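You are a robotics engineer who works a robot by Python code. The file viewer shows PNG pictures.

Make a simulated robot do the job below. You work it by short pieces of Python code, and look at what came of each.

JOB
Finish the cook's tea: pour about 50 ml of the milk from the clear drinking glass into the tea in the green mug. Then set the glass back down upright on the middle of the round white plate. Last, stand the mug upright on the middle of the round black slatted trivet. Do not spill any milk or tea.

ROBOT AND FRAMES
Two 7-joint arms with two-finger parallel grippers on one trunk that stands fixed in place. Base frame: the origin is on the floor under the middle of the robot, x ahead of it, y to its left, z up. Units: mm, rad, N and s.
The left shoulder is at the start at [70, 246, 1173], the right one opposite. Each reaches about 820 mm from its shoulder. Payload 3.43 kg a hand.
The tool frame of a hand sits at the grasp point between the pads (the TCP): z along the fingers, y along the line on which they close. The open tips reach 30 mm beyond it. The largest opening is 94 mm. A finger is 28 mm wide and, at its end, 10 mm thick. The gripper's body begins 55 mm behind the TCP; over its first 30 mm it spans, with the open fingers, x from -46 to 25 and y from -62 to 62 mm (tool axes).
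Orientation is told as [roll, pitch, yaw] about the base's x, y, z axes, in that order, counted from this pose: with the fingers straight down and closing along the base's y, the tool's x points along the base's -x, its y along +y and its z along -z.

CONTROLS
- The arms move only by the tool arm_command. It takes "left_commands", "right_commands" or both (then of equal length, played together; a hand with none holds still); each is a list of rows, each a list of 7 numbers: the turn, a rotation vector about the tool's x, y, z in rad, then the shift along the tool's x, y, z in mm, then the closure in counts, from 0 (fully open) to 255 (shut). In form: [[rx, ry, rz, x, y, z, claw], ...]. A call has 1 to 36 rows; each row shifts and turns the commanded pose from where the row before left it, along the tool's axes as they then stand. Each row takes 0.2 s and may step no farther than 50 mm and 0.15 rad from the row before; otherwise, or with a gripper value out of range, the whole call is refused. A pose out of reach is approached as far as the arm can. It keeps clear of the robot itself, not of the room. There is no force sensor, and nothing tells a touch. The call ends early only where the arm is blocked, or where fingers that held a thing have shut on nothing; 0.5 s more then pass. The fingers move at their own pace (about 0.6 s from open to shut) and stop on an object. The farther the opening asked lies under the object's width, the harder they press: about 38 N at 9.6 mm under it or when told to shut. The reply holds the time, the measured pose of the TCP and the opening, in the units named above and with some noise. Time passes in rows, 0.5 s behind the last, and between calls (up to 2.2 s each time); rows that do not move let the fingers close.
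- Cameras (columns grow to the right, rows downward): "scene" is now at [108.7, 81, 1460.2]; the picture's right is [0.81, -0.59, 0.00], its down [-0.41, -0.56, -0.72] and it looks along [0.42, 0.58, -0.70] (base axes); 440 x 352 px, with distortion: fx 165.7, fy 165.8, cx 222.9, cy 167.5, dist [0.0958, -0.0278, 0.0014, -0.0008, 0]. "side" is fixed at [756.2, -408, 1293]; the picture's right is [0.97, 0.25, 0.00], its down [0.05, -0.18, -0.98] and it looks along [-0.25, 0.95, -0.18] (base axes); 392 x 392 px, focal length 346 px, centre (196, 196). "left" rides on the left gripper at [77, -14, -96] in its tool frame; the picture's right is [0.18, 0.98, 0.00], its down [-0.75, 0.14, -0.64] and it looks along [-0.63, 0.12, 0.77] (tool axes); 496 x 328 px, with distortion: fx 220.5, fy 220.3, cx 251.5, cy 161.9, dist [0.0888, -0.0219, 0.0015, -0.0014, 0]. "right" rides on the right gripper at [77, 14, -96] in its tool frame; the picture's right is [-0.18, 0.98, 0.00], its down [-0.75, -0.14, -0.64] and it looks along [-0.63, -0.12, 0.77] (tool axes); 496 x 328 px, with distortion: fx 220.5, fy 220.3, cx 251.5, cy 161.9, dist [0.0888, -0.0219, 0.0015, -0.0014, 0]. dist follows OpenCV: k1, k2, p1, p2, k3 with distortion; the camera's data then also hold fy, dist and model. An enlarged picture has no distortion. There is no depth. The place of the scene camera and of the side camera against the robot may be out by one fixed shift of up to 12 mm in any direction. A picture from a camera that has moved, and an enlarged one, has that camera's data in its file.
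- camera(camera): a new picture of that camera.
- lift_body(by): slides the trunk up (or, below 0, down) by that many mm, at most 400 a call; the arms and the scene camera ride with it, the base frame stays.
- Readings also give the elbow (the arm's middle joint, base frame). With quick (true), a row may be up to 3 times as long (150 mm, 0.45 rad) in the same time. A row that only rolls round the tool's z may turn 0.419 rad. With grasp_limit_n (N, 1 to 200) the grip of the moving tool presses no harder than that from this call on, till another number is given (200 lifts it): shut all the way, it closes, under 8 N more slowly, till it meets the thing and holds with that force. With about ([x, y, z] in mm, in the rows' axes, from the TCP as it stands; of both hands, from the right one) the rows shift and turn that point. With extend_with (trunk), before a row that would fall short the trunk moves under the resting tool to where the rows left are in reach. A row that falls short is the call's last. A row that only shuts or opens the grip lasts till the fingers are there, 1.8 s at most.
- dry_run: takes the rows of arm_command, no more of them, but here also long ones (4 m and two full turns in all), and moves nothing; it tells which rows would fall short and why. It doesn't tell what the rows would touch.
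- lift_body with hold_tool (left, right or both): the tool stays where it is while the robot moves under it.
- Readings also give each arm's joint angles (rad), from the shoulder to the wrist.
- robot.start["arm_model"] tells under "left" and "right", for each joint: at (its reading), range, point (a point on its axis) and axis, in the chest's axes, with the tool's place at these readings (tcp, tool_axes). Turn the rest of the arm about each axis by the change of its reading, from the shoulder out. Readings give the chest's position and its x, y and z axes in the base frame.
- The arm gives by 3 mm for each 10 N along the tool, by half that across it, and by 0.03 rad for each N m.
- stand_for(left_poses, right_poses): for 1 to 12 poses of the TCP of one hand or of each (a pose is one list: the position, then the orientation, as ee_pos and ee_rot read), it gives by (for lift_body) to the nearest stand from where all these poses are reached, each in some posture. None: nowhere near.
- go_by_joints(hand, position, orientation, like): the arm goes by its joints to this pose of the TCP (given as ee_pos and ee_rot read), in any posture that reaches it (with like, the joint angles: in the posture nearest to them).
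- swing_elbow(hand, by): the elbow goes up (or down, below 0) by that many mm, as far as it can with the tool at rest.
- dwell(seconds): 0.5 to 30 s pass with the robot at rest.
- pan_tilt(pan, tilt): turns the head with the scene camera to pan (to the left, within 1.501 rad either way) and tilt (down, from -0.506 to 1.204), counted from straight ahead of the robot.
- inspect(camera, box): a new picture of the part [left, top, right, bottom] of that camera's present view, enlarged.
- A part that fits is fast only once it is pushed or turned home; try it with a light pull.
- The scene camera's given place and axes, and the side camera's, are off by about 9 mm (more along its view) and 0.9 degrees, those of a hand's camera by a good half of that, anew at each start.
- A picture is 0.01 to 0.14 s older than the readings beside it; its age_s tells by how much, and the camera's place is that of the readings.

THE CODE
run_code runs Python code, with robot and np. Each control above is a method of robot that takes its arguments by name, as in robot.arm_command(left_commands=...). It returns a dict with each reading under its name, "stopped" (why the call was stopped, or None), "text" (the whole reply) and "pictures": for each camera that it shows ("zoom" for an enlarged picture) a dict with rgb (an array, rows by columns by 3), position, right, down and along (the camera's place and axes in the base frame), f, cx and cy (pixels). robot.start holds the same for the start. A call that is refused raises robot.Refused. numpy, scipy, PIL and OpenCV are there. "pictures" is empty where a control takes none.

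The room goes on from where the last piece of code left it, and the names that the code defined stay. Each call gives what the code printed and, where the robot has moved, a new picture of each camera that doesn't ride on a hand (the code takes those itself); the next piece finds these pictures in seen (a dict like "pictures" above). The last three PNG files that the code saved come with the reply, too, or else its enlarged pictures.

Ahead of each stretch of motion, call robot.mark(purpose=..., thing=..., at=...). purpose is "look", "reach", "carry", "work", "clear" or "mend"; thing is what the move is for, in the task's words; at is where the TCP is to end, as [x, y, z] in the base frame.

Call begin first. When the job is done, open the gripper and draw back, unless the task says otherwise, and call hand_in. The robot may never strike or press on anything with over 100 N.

Request:
begin()

```text
The code runs in /workdir/runs/start0.
clock: 0.0
left_ee_pos: [387.6, 441.8, 1292.9]
left_ee_rot: [0.0, -0.002, -0.001]
left_width: 94.0
left_joint angles: [2.958, -0.19, -0.794, 1.571, 0.881, -1.916, -0.159]
left_elbow: [142.5, 212.8, 1452.8]
right_ee_pos: [415.1, 83.1, 1329.4]
right_ee_rot: [0.001, 0.002, -0.001]
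right_width: 94.1
right_joint angles: [2.525, -0.14, 1.264, 0.888, 1.681, 2.375, -3.004]
right_elbow: [239.5, -177.5, 1394.9]
trunk travel left (down, up): [-753.0, 87.0]
chest position: [-1.4, 0.3, 1172.3]
chest axes: [[1.0, 0.0004, -0.0001], [-0.0004, 1.0, -0.0001], [0.0001, 0.0001, 1.0]]
head pan, tilt: [0.944, 0.771]
at 0 s; pictures: scene, side
```

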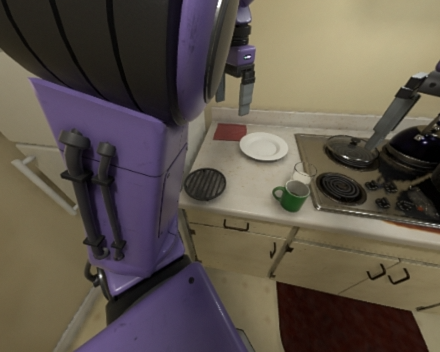

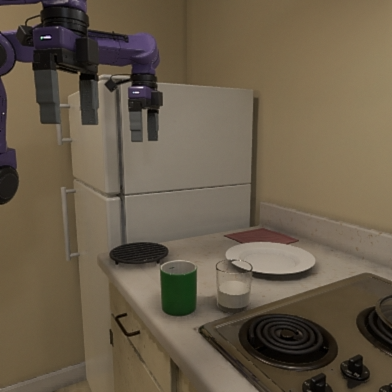

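```python
from PIL import Image
import cv2, json
print(robot.start.keys())
for k,v in robot.start.items():
    if k not in('pictures','text'): print(k,v)
for k,p in robot.start['pictures'].items():
    print(k,{a:b for a,b in p.items() if a!='rgb'})
r=robot.inspect(camera='side',box=[140,220,280,360]); z1=r['pictures']['zoom']; print(r['text'], z1['rgb'].shape)
Image.fromarray(z1['rgb']).save('z1.png')
r=robot.inspect(camera='scene',box=[255,145,335,225]); z2=r['pictures']['zoom']; print(r['text'])
Image.fromarray(z2['rgb']).save('z2.png')
r=robot.camera(camera='left'); l0=r['pictures']['left']; print(r['text'])
Image.fromarray(l0['rgb']).resize((992,656),Image.LANCZOS).save('l0.png')
```

```text
dict_keys(['stopped', 'text', 'clock', 'left_ee_pos', 'left_ee_rot', 'left_width', 'left_joint angles', 'left_elbow', 'right_ee_pos', 'right_ee_rot', 'right_width', 'right_joint angles', 'right_elbow', 'trunk travel left (down, up)', 'chest position', 'chest axes', 'head pan, tilt', 'pictures', 'arm_model'])
stopped None
clock 0.0
left_ee_pos [387.6, 441.8, 1292.9]
left_ee_rot [0.0, -0.002, -0.001]
left_width 94.0
left_joint angles [2.958, -0.19, -0.794, 1.571, 0.881, -1.916, -0.159]
left_elbow [142.5, 212.8, 1452.8]
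right_ee_pos [415.1, 83.1, 1329.4]
right_ee_rot [0.001, 0.002, -0.001]
right_width 94.1
right_joint angles [2.525, -0.14, 1.264, 0.888, 1.681, 2.375, -3.004]
right_elbow [239.5, -177.5, 1394.9]
trunk travel left (down, up) [-753.0, 87.0]
chest position [-1.4, 0.3, 1172.3]
chest axes [[1.0, 0.0004, -0.0001], [-0.0004, 1.0, -0.0001], [0.0001, 0.0001, 1.0]]
head pan, tilt [0.944, 0.771]
arm_model {'left': {'at': [2.95868, -0.19076, -0.79465, 1.57115, 0.88226, -1.91672, -0.15848], 'range': [[-1.15192, 2.96706], [-0.40143, 2.56563], [-2.56563, 2.56563], [0.03491, 2.51327], [-2.86234, 2.86234], [-2.86234, 2.86234], [-3.00197, 3.00197]], 'point': [[69.9, 176.9, 0.1], [69.9, 246.1, 0.1], [85.4, 229.6, 84.0], [142.7, 212.0, 279.8], [224.3, 281.3, 309.1], [386.6, 440.7, 310.3], [386.7, 440.8, 255.3]], 'axis': [[0.0, -1.0, -0.0001], [-0.9834, 0.0, 0.1817], [-0.1784, 0.1897, -0.9655], [-0.6776, 0.6878, 0.2604], [-0.7134, -0.7007, -0.0056], [0.1354, -0.8557, 0.4995], [-0.0011, -0.001, 1.0]], 'slides': [False, False, False, False, False, False, False], 'tcp': [386.8, 440.9, 120.3], 'tool_axes': [[-1.0, 0.0007, -0.0011], [0.0007, 1.0, 0.001], [0.0011, 0.001, -1.0]]}, 'right': {'at': [2.52602, -0.1391, 1.26327, 0.88802, 1.6811, 2.37522, -3.00441], 'range': [[-1.15192, 2.96706], [-0.40143, 2.56563], [-2.56563, 2.56563], [0.03491, 2.51327], [-2.86234, 2.86234], [-2.86234, 2.86234], [-3.00197, 3.00197]], 'point': [[69.9, -177.2, 0.1], [69.9, -246.4, 0.0], [119.5, -234.4, 70.3], [240.5, -178.3, 225.8], [303.2, -105.1, 280.9], [415.4, 81.3, 347.1], [415.4, 81.4, 292.1]], 'axis': [[0.0, -1.0, -0.0001], [0.8165, 0.0001, -0.5773], [0.5717, 0.1385, 0.8087], [-0.8024, 0.2997, 0.516], [0.4933, 0.8197, 0.2911], [-0.1187, 0.8587, -0.4985], [-0.0008, 0.0018, -1.0]], 'slides': [False, False, False, False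, False, False, False], 'tcp': [415.3, 81.7, 157.1], 'tool_axes': [[-1.0, 0.0002, 0.0008], [0.0002, 1.0, 0.0018], [-0.0008, 0.0018, -1.0]]}}
scene {'position': array([ 108.7,   81. , 1460.2]), 'right': array([ 0.81  , -0.5864,  0.    ]), 'down': array([-0.4086, -0.5644, -0.7173]), 'along': array([ 0.4206,  0.581 , -0.6967]), 'f': 165.7, 'cx': 222.9, 'cy': 167.5, 'fy': 165.8, 'dist': array([ 0.0958, -0.0278,  0.0014, -0.0008,  0.    ]), 'model': 'radial', 'age_s': 0.052}
right {'position': array([ 336.8,   95.2, 1425.9]), 'right': array([1.841e-01, 9.829e-01, 4.000e-04]), 'down': array([ 0.7548, -0.1416,  0.6405]), 'along': array([ 0.6296, -0.1176, -0.7679]), 'f': 220.5, 'cx': 251.5, 'cy': 161.9, 'fy': 220.3, 'dist': array([ 0.0888, -0.0219,  0.0015, -0.0014,  0.    ]), 'model': 'radial', 'age_s': 0.029}
left {'position': array([ 310.9,  426.3, 1389.1]), 'right': array([-0.1835,  0.9831,  0.0012]), 'down': array([0.7532, 0.1398, 0.6428]), 'along': array([ 0.6317,  0.1188, -0.766 ]), 'f': 220.5, 'cx': 251.5, 'cy': 161.9, 'fy': 220.3, 'dist': array([ 0.0888, -0.0219,  0.0015, -0.0014,  0.    ]), 'model': 'radial', 'age_s': 0.047}
side {'position': array([ 756.2, -408. , 1293. ]), 'right': array([0.9674, 0.2531, 0.    ]), 'down': array([ 0.0461, -0.1762, -0.9833]), 'along': array([-0.2488,  0.9513, -0.1822]), 'f': 345.5, 'cx': 196.0, 'cy': 196.0, 'age_s': 0.031}
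2.80 times; it has an f, cx and cy of its own (392, 392, 3)
4.44 times; it has an f, cx and cy of its own
taken
at 0 s; pictures: z1.png, z2.png, l0.png
```

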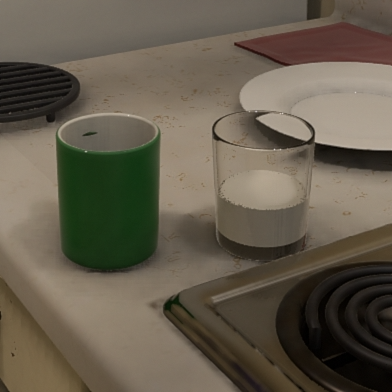

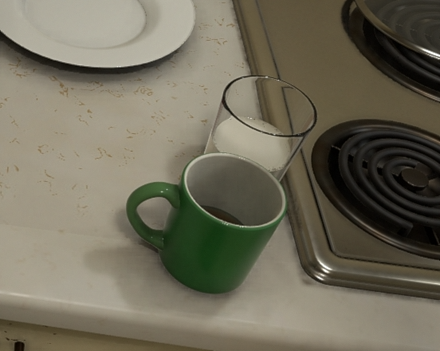

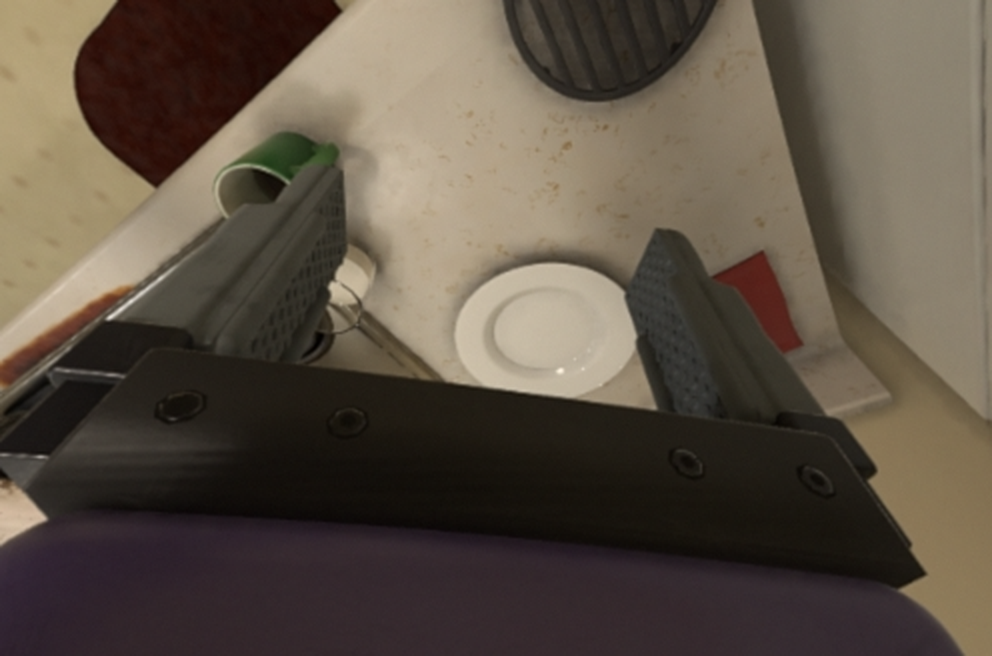

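```python
print({a:b for a,b in z2.items() if a!='rgb'}, z2['rgb'].shape)
r=robot.camera(camera='right'); r0=r['pictures']['right']; print(r['text'])
Image.fromarray(r0['rgb']).resize((992,656),Image.LANCZOS).save('r0.png')
def zoom(cam,box,name=None,s=2):
    r=robot.inspect(camera=cam,box=box); z=r['pictures']['zoom']
    if name:
        h,w=z['rgb'].shape[:2]
        Image.fromarray(z['rgb']).resize((w*s,h*s),Image.BICUBIC).save(name)
    return z
zsg=zoom('side',[201,251,267,317],'zsg.png')
zsm=zoom('side',[146,255,212,321],'zsm.png')
```

```text
{'position': array([ 108.7,   81. , 1460.2]), 'right': array([ 0.81  , -0.5864,  0.    ]), 'down': array([-0.4086, -0.5644, -0.7173]), 'along': array([ 0.4206,  0.581 , -0.6967]), 'f': 735.9, 'cx': -90.7, 'cy': 99.2, 'age_s': 0.052} (351, 440, 3)
taken
at 0 s; pictures: r0.png, zsg.png, zsm.png
```

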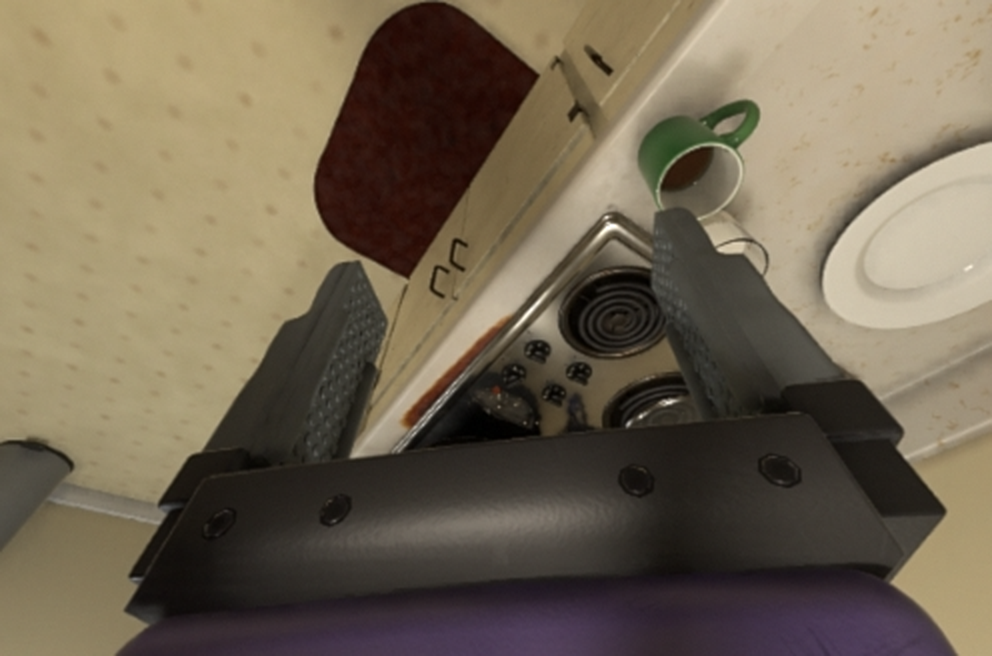

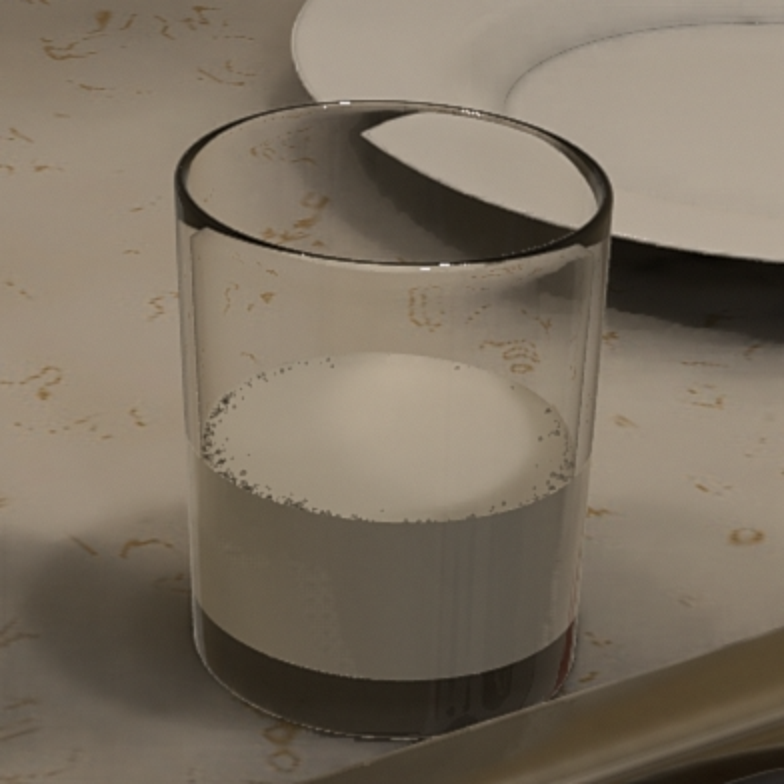

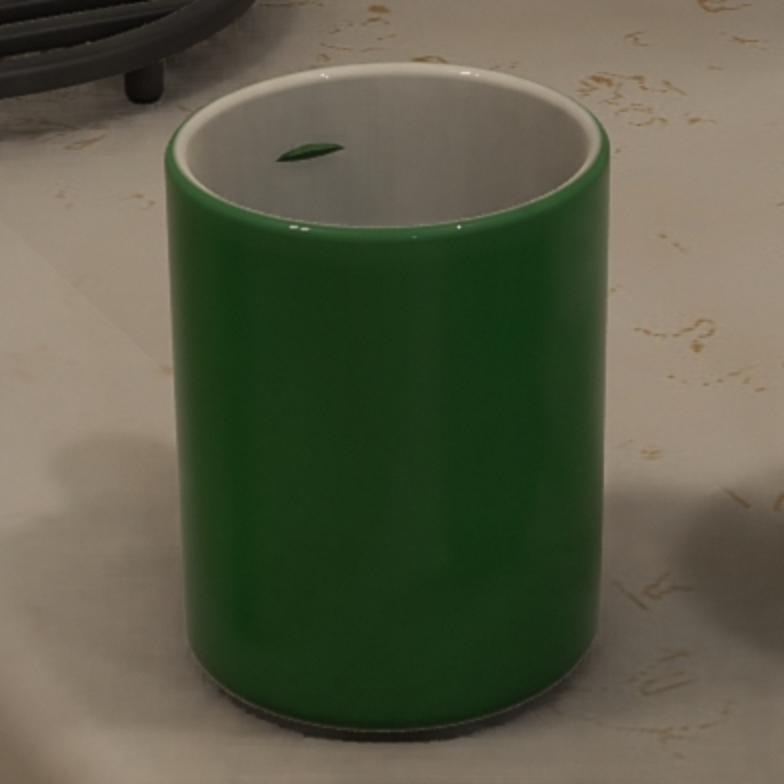

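```python
zcg=zoom('scene',[262,155,336,214],'a.png')
zrm=zoom('right',[290,42,425,132],'b.png')
zlm=zoom('left',[85,55,250,175],'c.png')
for z in (zsg,zsm,zcg,zrm,zlm): print({a:b for a,b in z.items() if a!='rgb'}, z['rgb'].shape)
```

```text
{'position': array([ 756.2, -408. , 1293. ]), 'right': array([0.9674, 0.2531, 0.    ]), 'down': array([ 0.0461, -0.1762, -0.9833]), 'along': array([-0.2488,  0.9513, -0.1822]), 'f': 2052.2, 'cx': -29.7, 'cy': -326.7, 'age_s': 0.031} (392, 392, 3)
{'position': array([ 756.2, -408. , 1293. ]), 'right': array([0.9674, 0.2531, 0.    ]), 'down': array([ 0.0461, -0.1762, -0.9833]), 'along': array([-0.2488,  0.9513, -0.1822]), 'f': 2052.2, 'cx': 297.0, 'cy': -350.4, 'age_s': 0.031} (392, 392, 3)
{'position': array([ 108.7,   81. , 1460.2]), 'right': array([ 0.81  , -0.5864,  0.    ]), 'down': array([-0.4086, -0.5644, -0.7173]), 'along': array([ 0.4206,  0.581 , -0.6967]), 'f': 996.9, 'cx': -225.0, 'cy': 74.8, 'age_s': 0.052} (351, 440, 3)
{'position': array([ 336.8,   95.2, 1425.9]), 'right': array([1.841e-01, 9.829e-01, 4.000e-04]), 'down': array([ 0.7548, -0.1416,  0.6405]), 'along': array([ 0.6296, -0.1176, -0.7679]), 'f': 808.4, 'cx': -126.7, 'cy': 430.3, 'age_s': 0.029} (324, 496, 3)
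{'position': array([ 310.9,  426.3, 1389.1]), 'right': array([-0.1835,  0.9831,  0.0012]), 'down': array([0.7532, 0.1398, 0.6428]), 'along': array([ 0.6317,  0.1188, -0.766 ]), 'f': 604.3, 'cx': 468.4, 'cy': 288.4, 'age_s': 0.047} (324, 496, 3)
at 0 s; pictures: a.png, b.png, c.png
```

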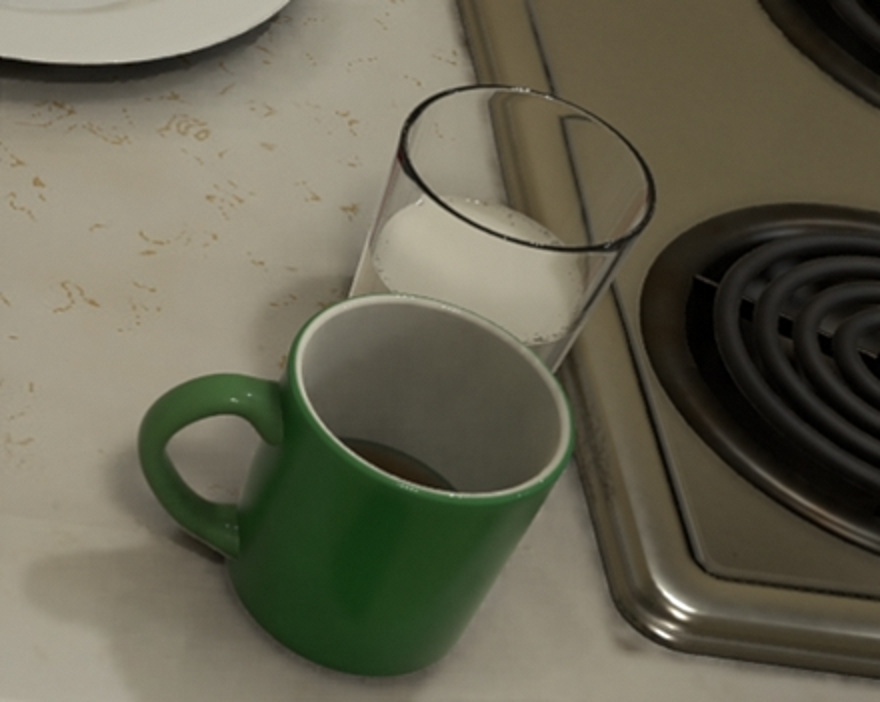

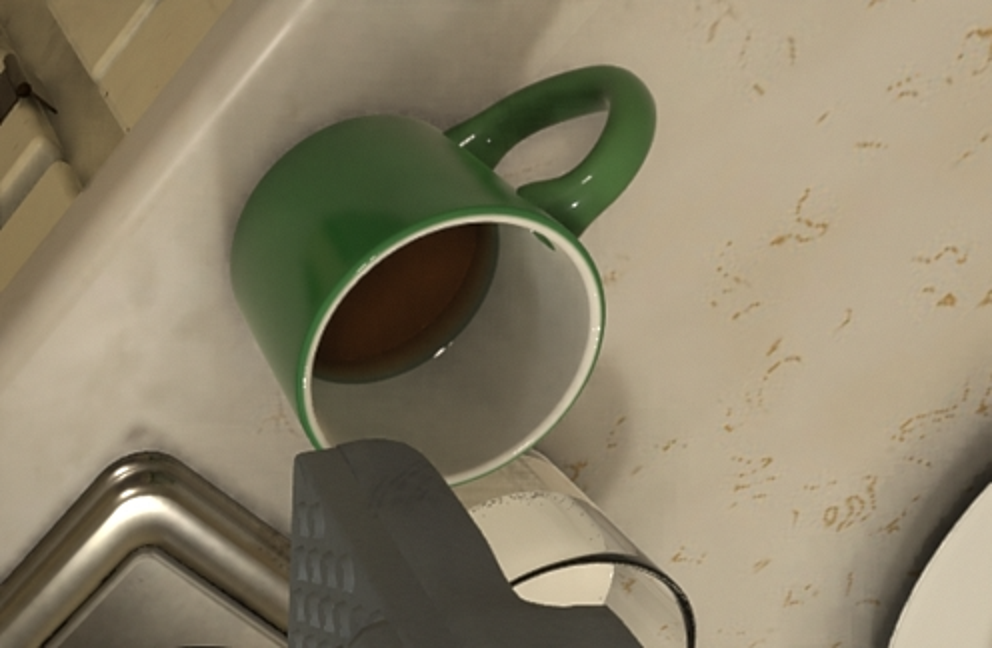

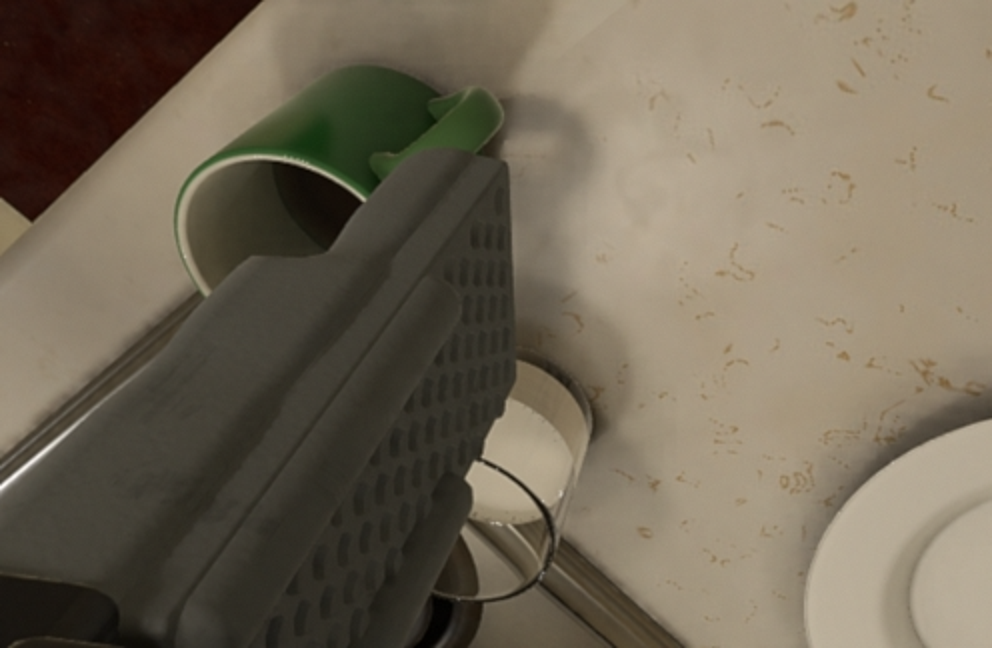

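```python
zsp=zoom('side',[216,208,322,314],'a.png')
zst=zoom('side',[104,220,174,290],'b.png')
zcp=zoom('scene',[175,112,300,212],'c.png')
```

```text
at 0 s; pictures: a.png, b.png, c.png
```

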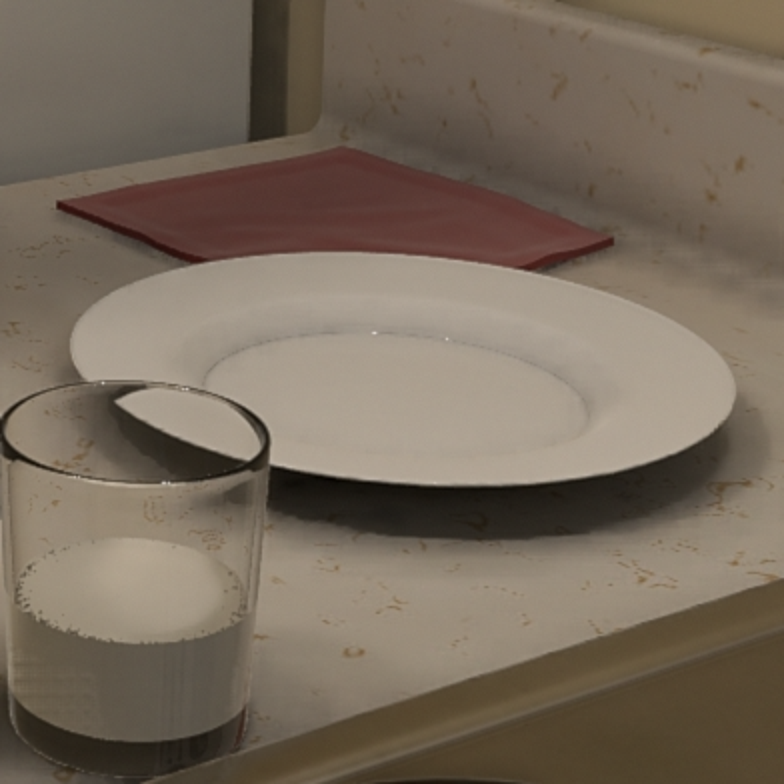

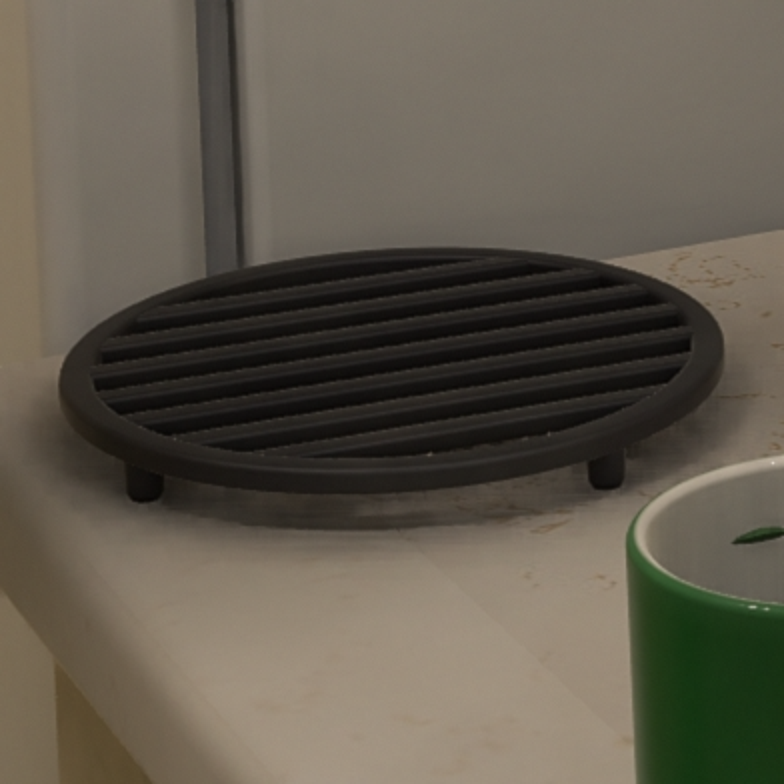

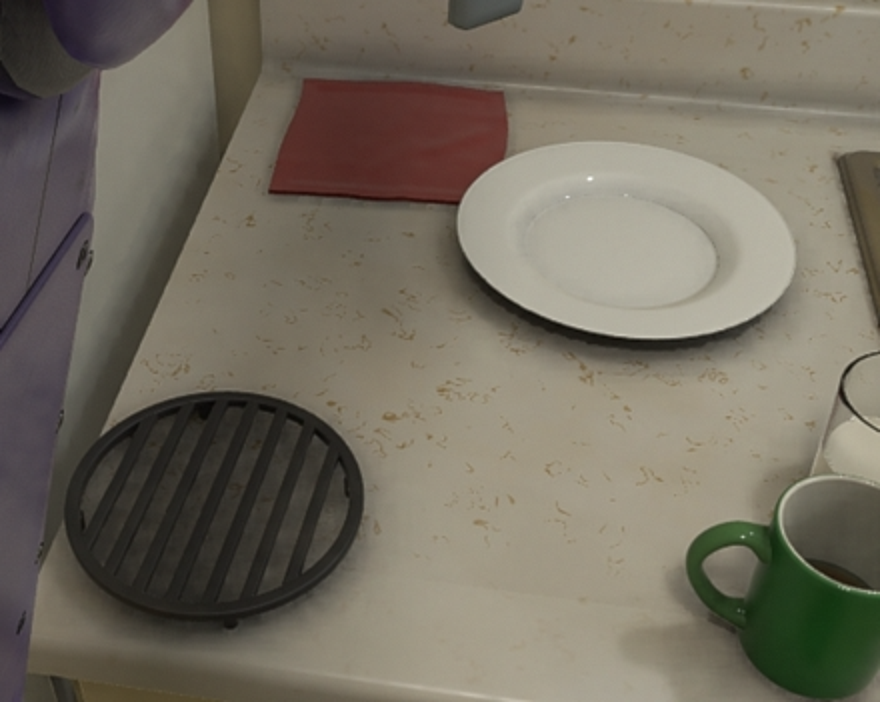

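```python
zlp=zoom('left',[205,118,340,208],'a.png')
zlt=zoom('left',[235,0,370,90],'b.png')
zrp=zoom('right',[340,60,496,170],'c.png')
```

```text
at 0 s; pictures: a.png, b.png, c.png
```

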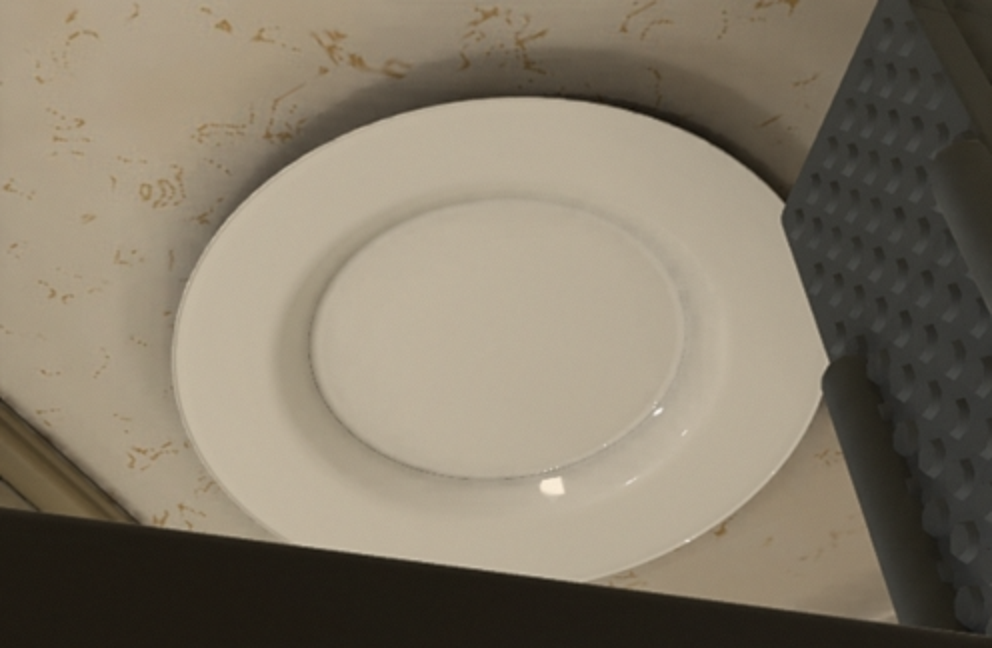

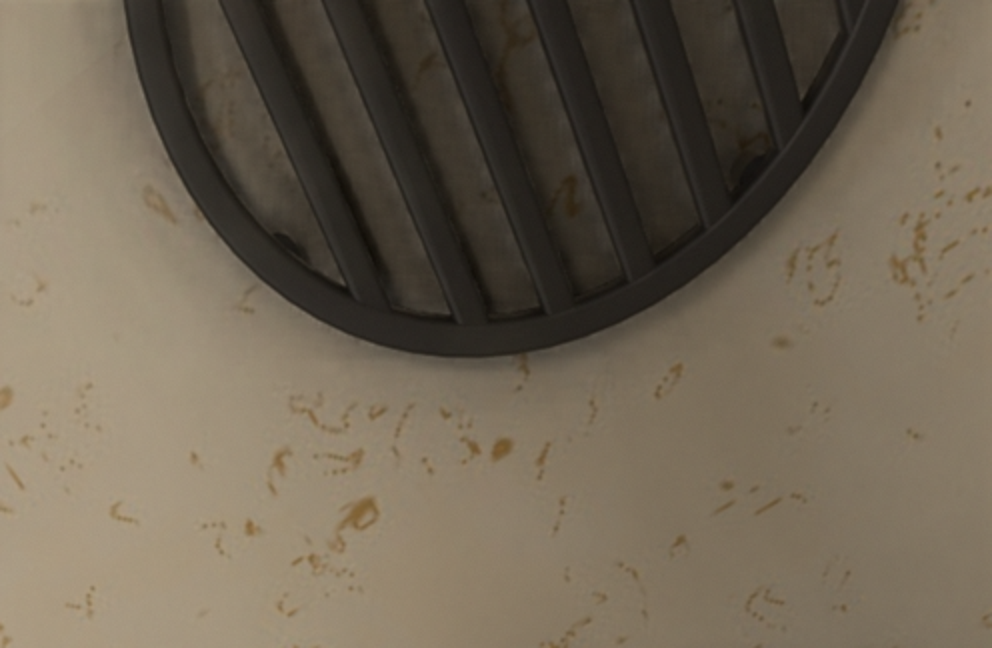

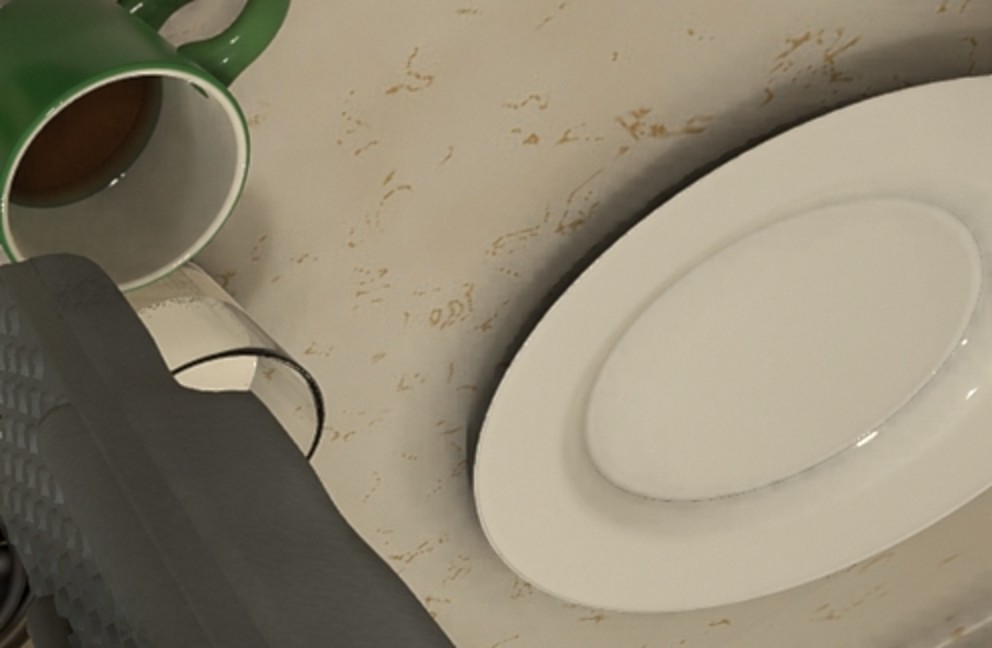

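```python
from scipy.spatial.transform import Rotation as Rot
from scipy.optimize import least_squares
np.set_printoptions(precision=3,suppress=True,linewidth=160)
CORR={k:np.zeros(6) for k in ('scene','side','left','right')}
def camRT(p,c):
    R=np.stack([p['right'],p['down'],p['along']],1)
    u,_,vt=np.linalg.svd(R); R=u@vt
    return R@Rot.from_rotvec(c[3:]).as_matrix(), np.array(p['position'])+R@c[:3]
def proj(p,c,X,s=2):
    R,t=camRT(p,c); Y=(np.atleast_2d(X)-t)@R
    x=Y[:,0]/Y[:,2]; y=Y[:,1]/Y[:,2]
    if 'dist' in p:
        k1,k2,p1,p2,k3=p['dist']; r2=x*x+y*y; d=1+k1*r2+k2*r2*r2
        x,y=x*d+2*p1*x*y+p2*(r2+2*x*x), y*d+p1*(r2+2*y*y)+2*p2*x*y
    return np.stack([x*p['f']+p['cx'],y*p.get('fy',p['f'])+p['cy']],1)*s
def rays(p,c,uv,s=2):
    R,t=camRT(p,c); uv=np.atleast_2d(np.array(uv,float))/s
    if 'dist' in p:
        K=np.array([[p['f'],0,p['cx']],[0,p['fy'],p['cy']],[0,0,1]])
        xy=cv2.undistortPoints(uv[:,None],K,np.array(p['dist']))[:,0]
    else: xy=(uv-[p['cx'],p['cy']])/p['f']
    d=np.c_[xy,np.ones(len(xy))]@R.T
    return t,d/np.linalg.norm(d,axis=1)[:,None]
def onz(p,c,uv,z,s=2):
    t,d=rays(p,c,uv,s); return t+d*((z-t[2])/d[:,2])[:,None]
def tri(obs):
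    A=np.zeros((3,3));b=np.zeros(3);L=[]
    for p,cam,uv in obs:
        t,d=rays(p,CORR[cam],uv); d=d[0]; M=np.eye(3)-np.outer(d,d); A+=M;b+=M@t;L.append((M,t))
    X=np.linalg.solve(A,b); return X,[round(float(np.linalg.norm(M@(X-t))),1) for M,t in L]
print('ring',tri([(zcg,'scene',(201,134)),(zrm,'right',(831,516)),(zlm,'left',(785,482)),(zsg,'side',(517,364))]))
print('mug',tri([(zcg,'scene',(430,397)),(zrm,'right',(452,350)),(zsm,'side',(388,147))]))
print('glass',tri([(zcg,'scene',(528,167)),(zsg,'side',(394,184))]))
print('plate',tri([(zcp,'scene',(622,250)),(zsp,'side',(397,395)),(zlp,'left',(498,338)),(zrp,'right',(780,350))]))
```

```text
ring (array([664.991, 411.72 , 913.336]), [16.7, 7.9, 7.9, 9.0])
mug (array([ 541.002,  241.111, 1007.099]), [15.5, 7.5, 10.5])
glass (array([ 653.229,  276.212, 1004.493]), [11.8, 11.8])
plate (array([714.413, 558.565, 913.366]), [19.0, 14.8, 9.4, 8.4])
at 0 s; pictures: none, as the robot has not moved
```

```python
V={'scene':[zcg,zcp,zoom('scene',[215,150,285,206]),zoom('scene',[190,135,260,191]),zoom('scene',[250,118,320,174])],
   'side':[zsg,zsm,zsp,zst,zoom('side',[165,226,231,292]),zoom('side',[245,240,311,306]),zoom('side',[295,225,361,291])],
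   'left':[zlm,zlp,zlt,zoom('left',[165,50,285,130]),zoom('left',[270,50,410,142]),zoom('left',[160,110,260,190])],
   'right':[zrm,zrp,zoom('right',[370,0,496,85]),zoom('right',[400,140,496,205])]}
X0,X1,Y0,Y1,RES=300,950,200,900,0.5
def ortho(p,c,z,ext=(X0,X1,Y0,Y1),res=RES):
    xs=np.arange(ext[0],ext[1],res); ys=np.arange(ext[2],ext[3],res)
    XX,YY=np.meshgrid(xs,ys); uv=proj(p,c,np.c_[XX.ravel(),YY.ravel(),np.full(XX.size,z)],1)-0.5
    mx=uv[:,0].reshape(XX.shape).astype('f4'); my=uv[:,1].reshape(XX.shape).astype('f4')
    h,w=p['rgb'].shape[:2]
    return cv2.remap(p['rgb'],mx,my,cv2.INTER_CUBIC,borderMode=cv2.BORDER_REPLICATE),(mx>1)&(mx<w-2)&(my>1)&(my<h-2)
def mosaic(cam,z):
    out=None
    for p in sorted(V[cam],key=lambda p:p['f']):
        im,m=ortho(p,CORR[cam],z)
        if out is None: out=np.zeros_like(im)
        out[m]=im[m]
    return out
M={c:mosaic(c,913) for c in V}
Image.fromarray(np.vstack([np.hstack([M['scene'],M['side']]),np.hstack([M['left'],M['right']])])).resize((1300,1400),Image.LANCZOS).save('a.png')
```

```text
at 0 s; pictures: a.png
```

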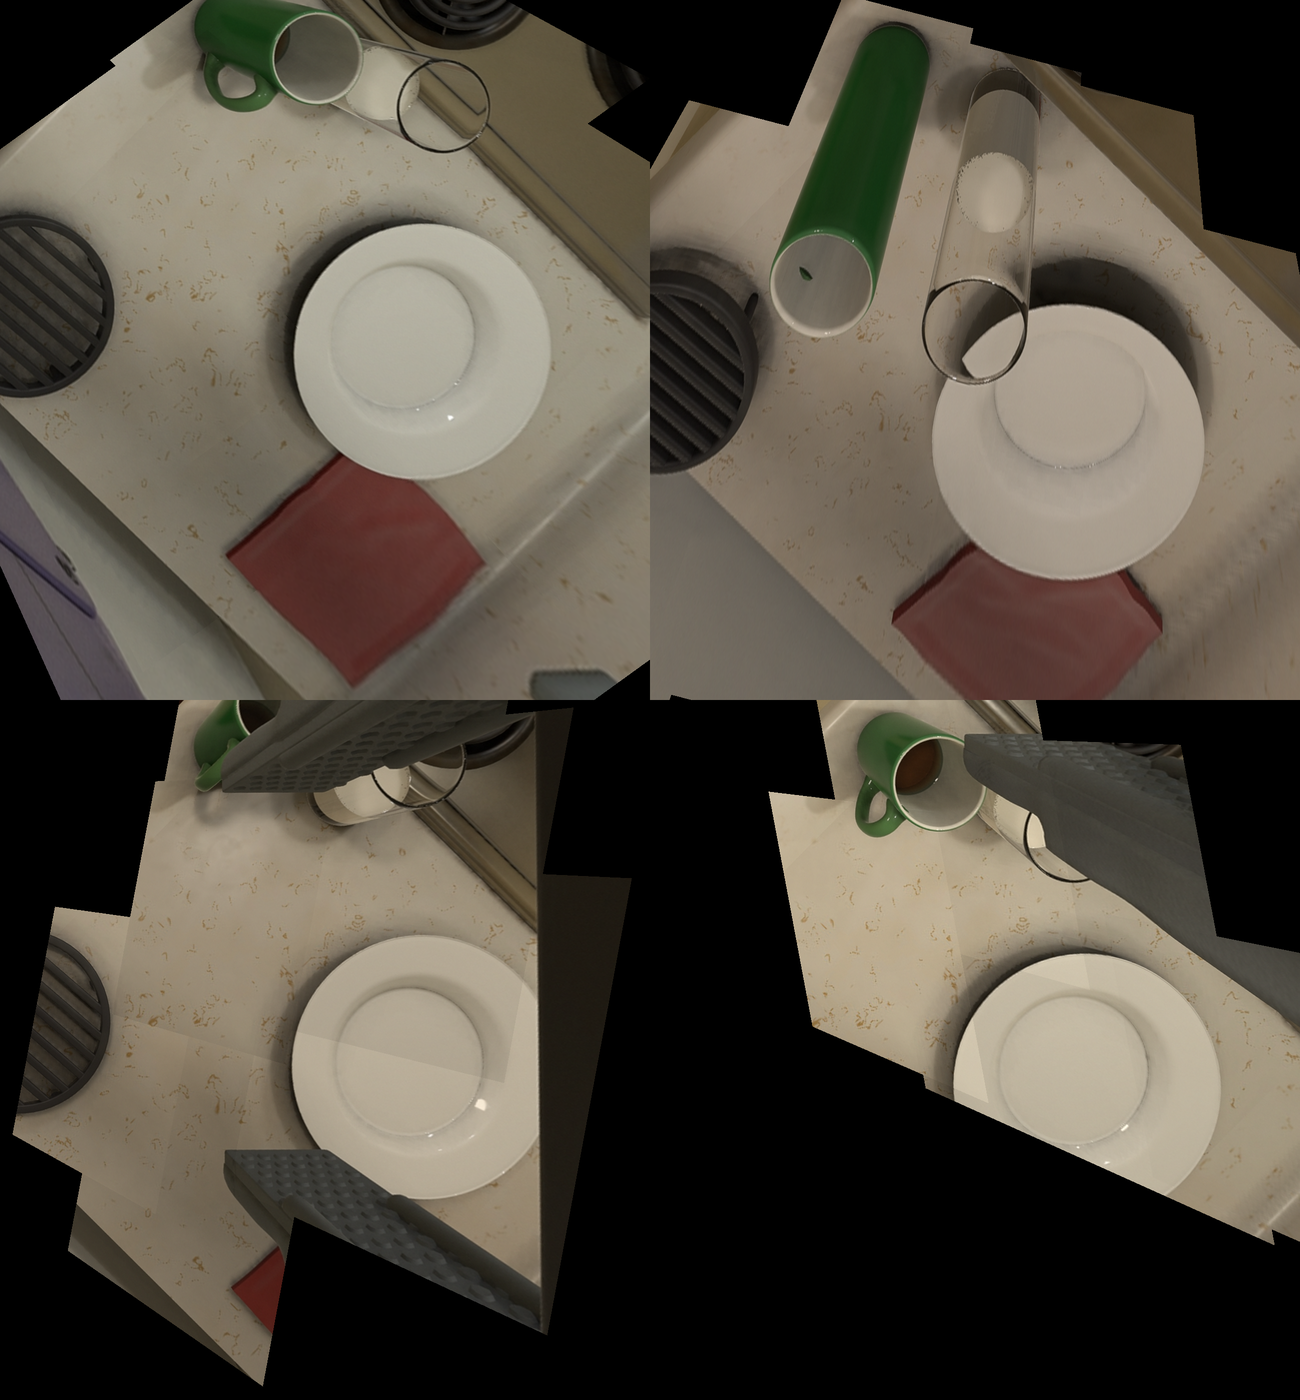

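```python
def feat(im):
    b=np.log(im[...,2].astype('f4')+8); bg=np.log(cv2.medianBlur(im[...,2].copy(),21).astype('f4')+8)
    f=np.clip(bg-b,0,0.5); return cv2.GaussianBlur(f,(0,0),1.3)
def fmosaic(views,c,z,ext=(X0,X1,Y0,Y1)):
    out=None
    for p in sorted(views,key=lambda p:p['f']):
        im,m=ortho(p,c,z,ext); f=feat(im)
        if out is None: out=np.zeros_like(f)
        out[m]=f[m]
    return out
F={c:fmosaic(V[c],CORR[c],913) for c in V}
def match(A,B,hw=30,sr=110,step=40,thr=0.7):
    out=[]
    Bp=np.pad(B,sr)
    for y in range(hw,A.shape[0]-hw,step):
        for x in range(hw,A.shape[1]-hw,step):
            T=A[y-hw:y+hw+1,x-hw:x+hw+1]
            if T.std()<0.012 or T.std()>0.08: continue
            S=Bp[y-hw:y+hw+1+2*sr,x-hw:x+hw+1+2*sr]
            R=cv2.matchTemplate(S+np.random.rand(*S.shape).astype('f4')*0.004,T,cv2.TM_CCOEFF_NORMED)
            _,mx,_,(i,j)=cv2.minMaxLoc(R)
            if mx<thr or min(i,j)<1 or i>R.shape[1]-2 or j>R.shape[0]-2: continue
            R2=R.copy(); R2[max(0,j-7):j+8,max(0,i-7):i+8]=0
            if R2.max()>mx-0.15: continue
            di=0.5*(R[j,i-1]-R[j,i+1])/(R[j,i-1]-2*mx+R[j,i+1]); dj=0.5*(R[j-1,i]-R[j+1,i])/(R[j-1,i]-2*mx+R[j+1,i])
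            out.append((x,y,x+i+di-sr,y+j+dj-sr,mx))
    return np.array(out)
MT={}
for c in ('side','left','right'):
    m=match(F['scene'],F[c])
    H,inl=cv2.findHomography(m[:,:2],m[:,2:4],cv2.RANSAC,2.5)
    m=m[inl[:,0]>0]; MT[c]=m; print(c,len(inl),len(m),(m[:,2:4]-m[:,:2]).mean(0)*RES)
zsfl=zoom('side',[100,72,174,146],'a.png')
zsfr=zoom('side',[5,10,125,130],'b.png')
zcfl=zoom('scene',[185,40,285,120],'c.png')
```

```text
side 123 118 [21.315 44.591]
left 178 170 [ 3.695 26.048]
right 117 106 [19.339 28.245]
at 0 s; pictures: a.png, b.png, c.png
```

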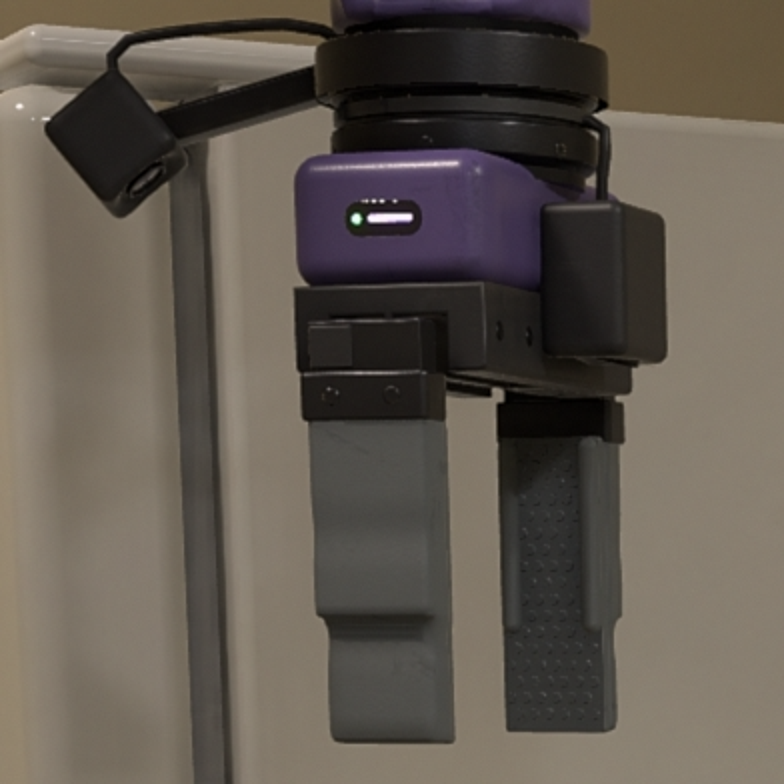

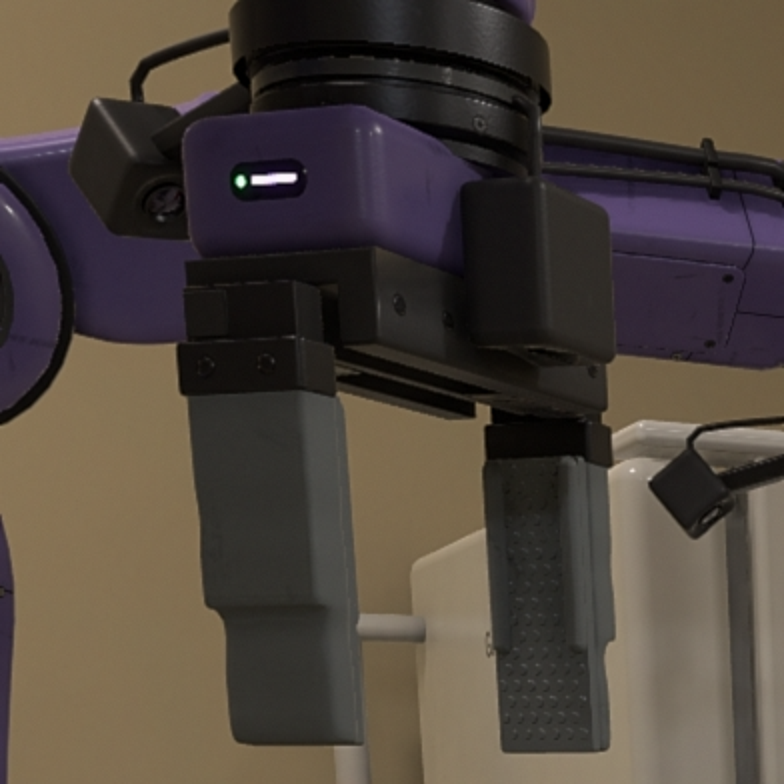

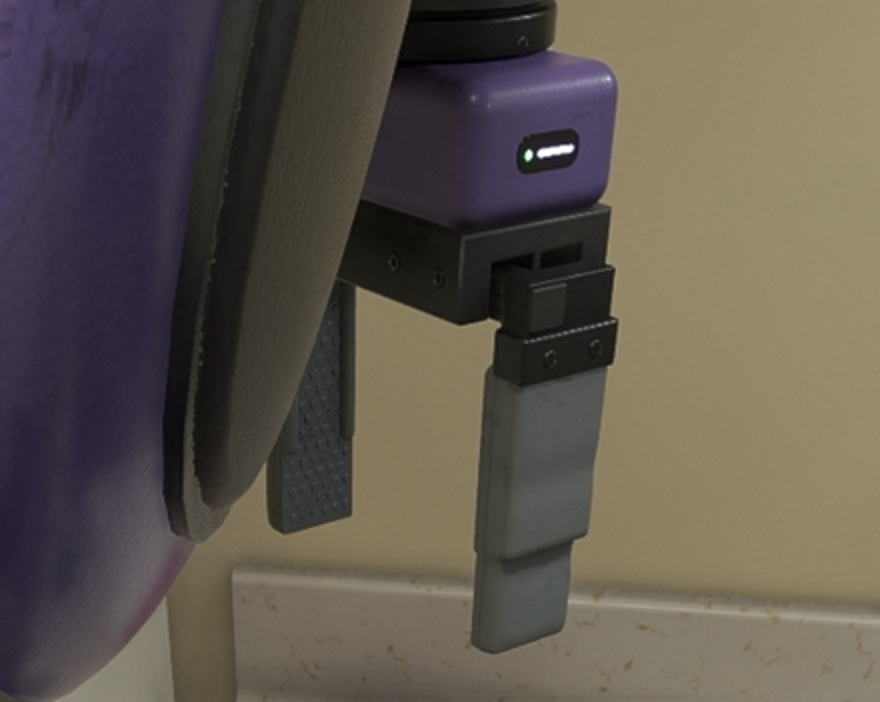

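```python
zlf=zoom('left',[125,60,375,225],'a.png')
zrf=zoom('right',[135,80,385,245],'b.png')
zcfr=zoom('scene',[345,75,440,165],'c.png')
```

```text
at 0 s; pictures: a.png, b.png, c.png
```

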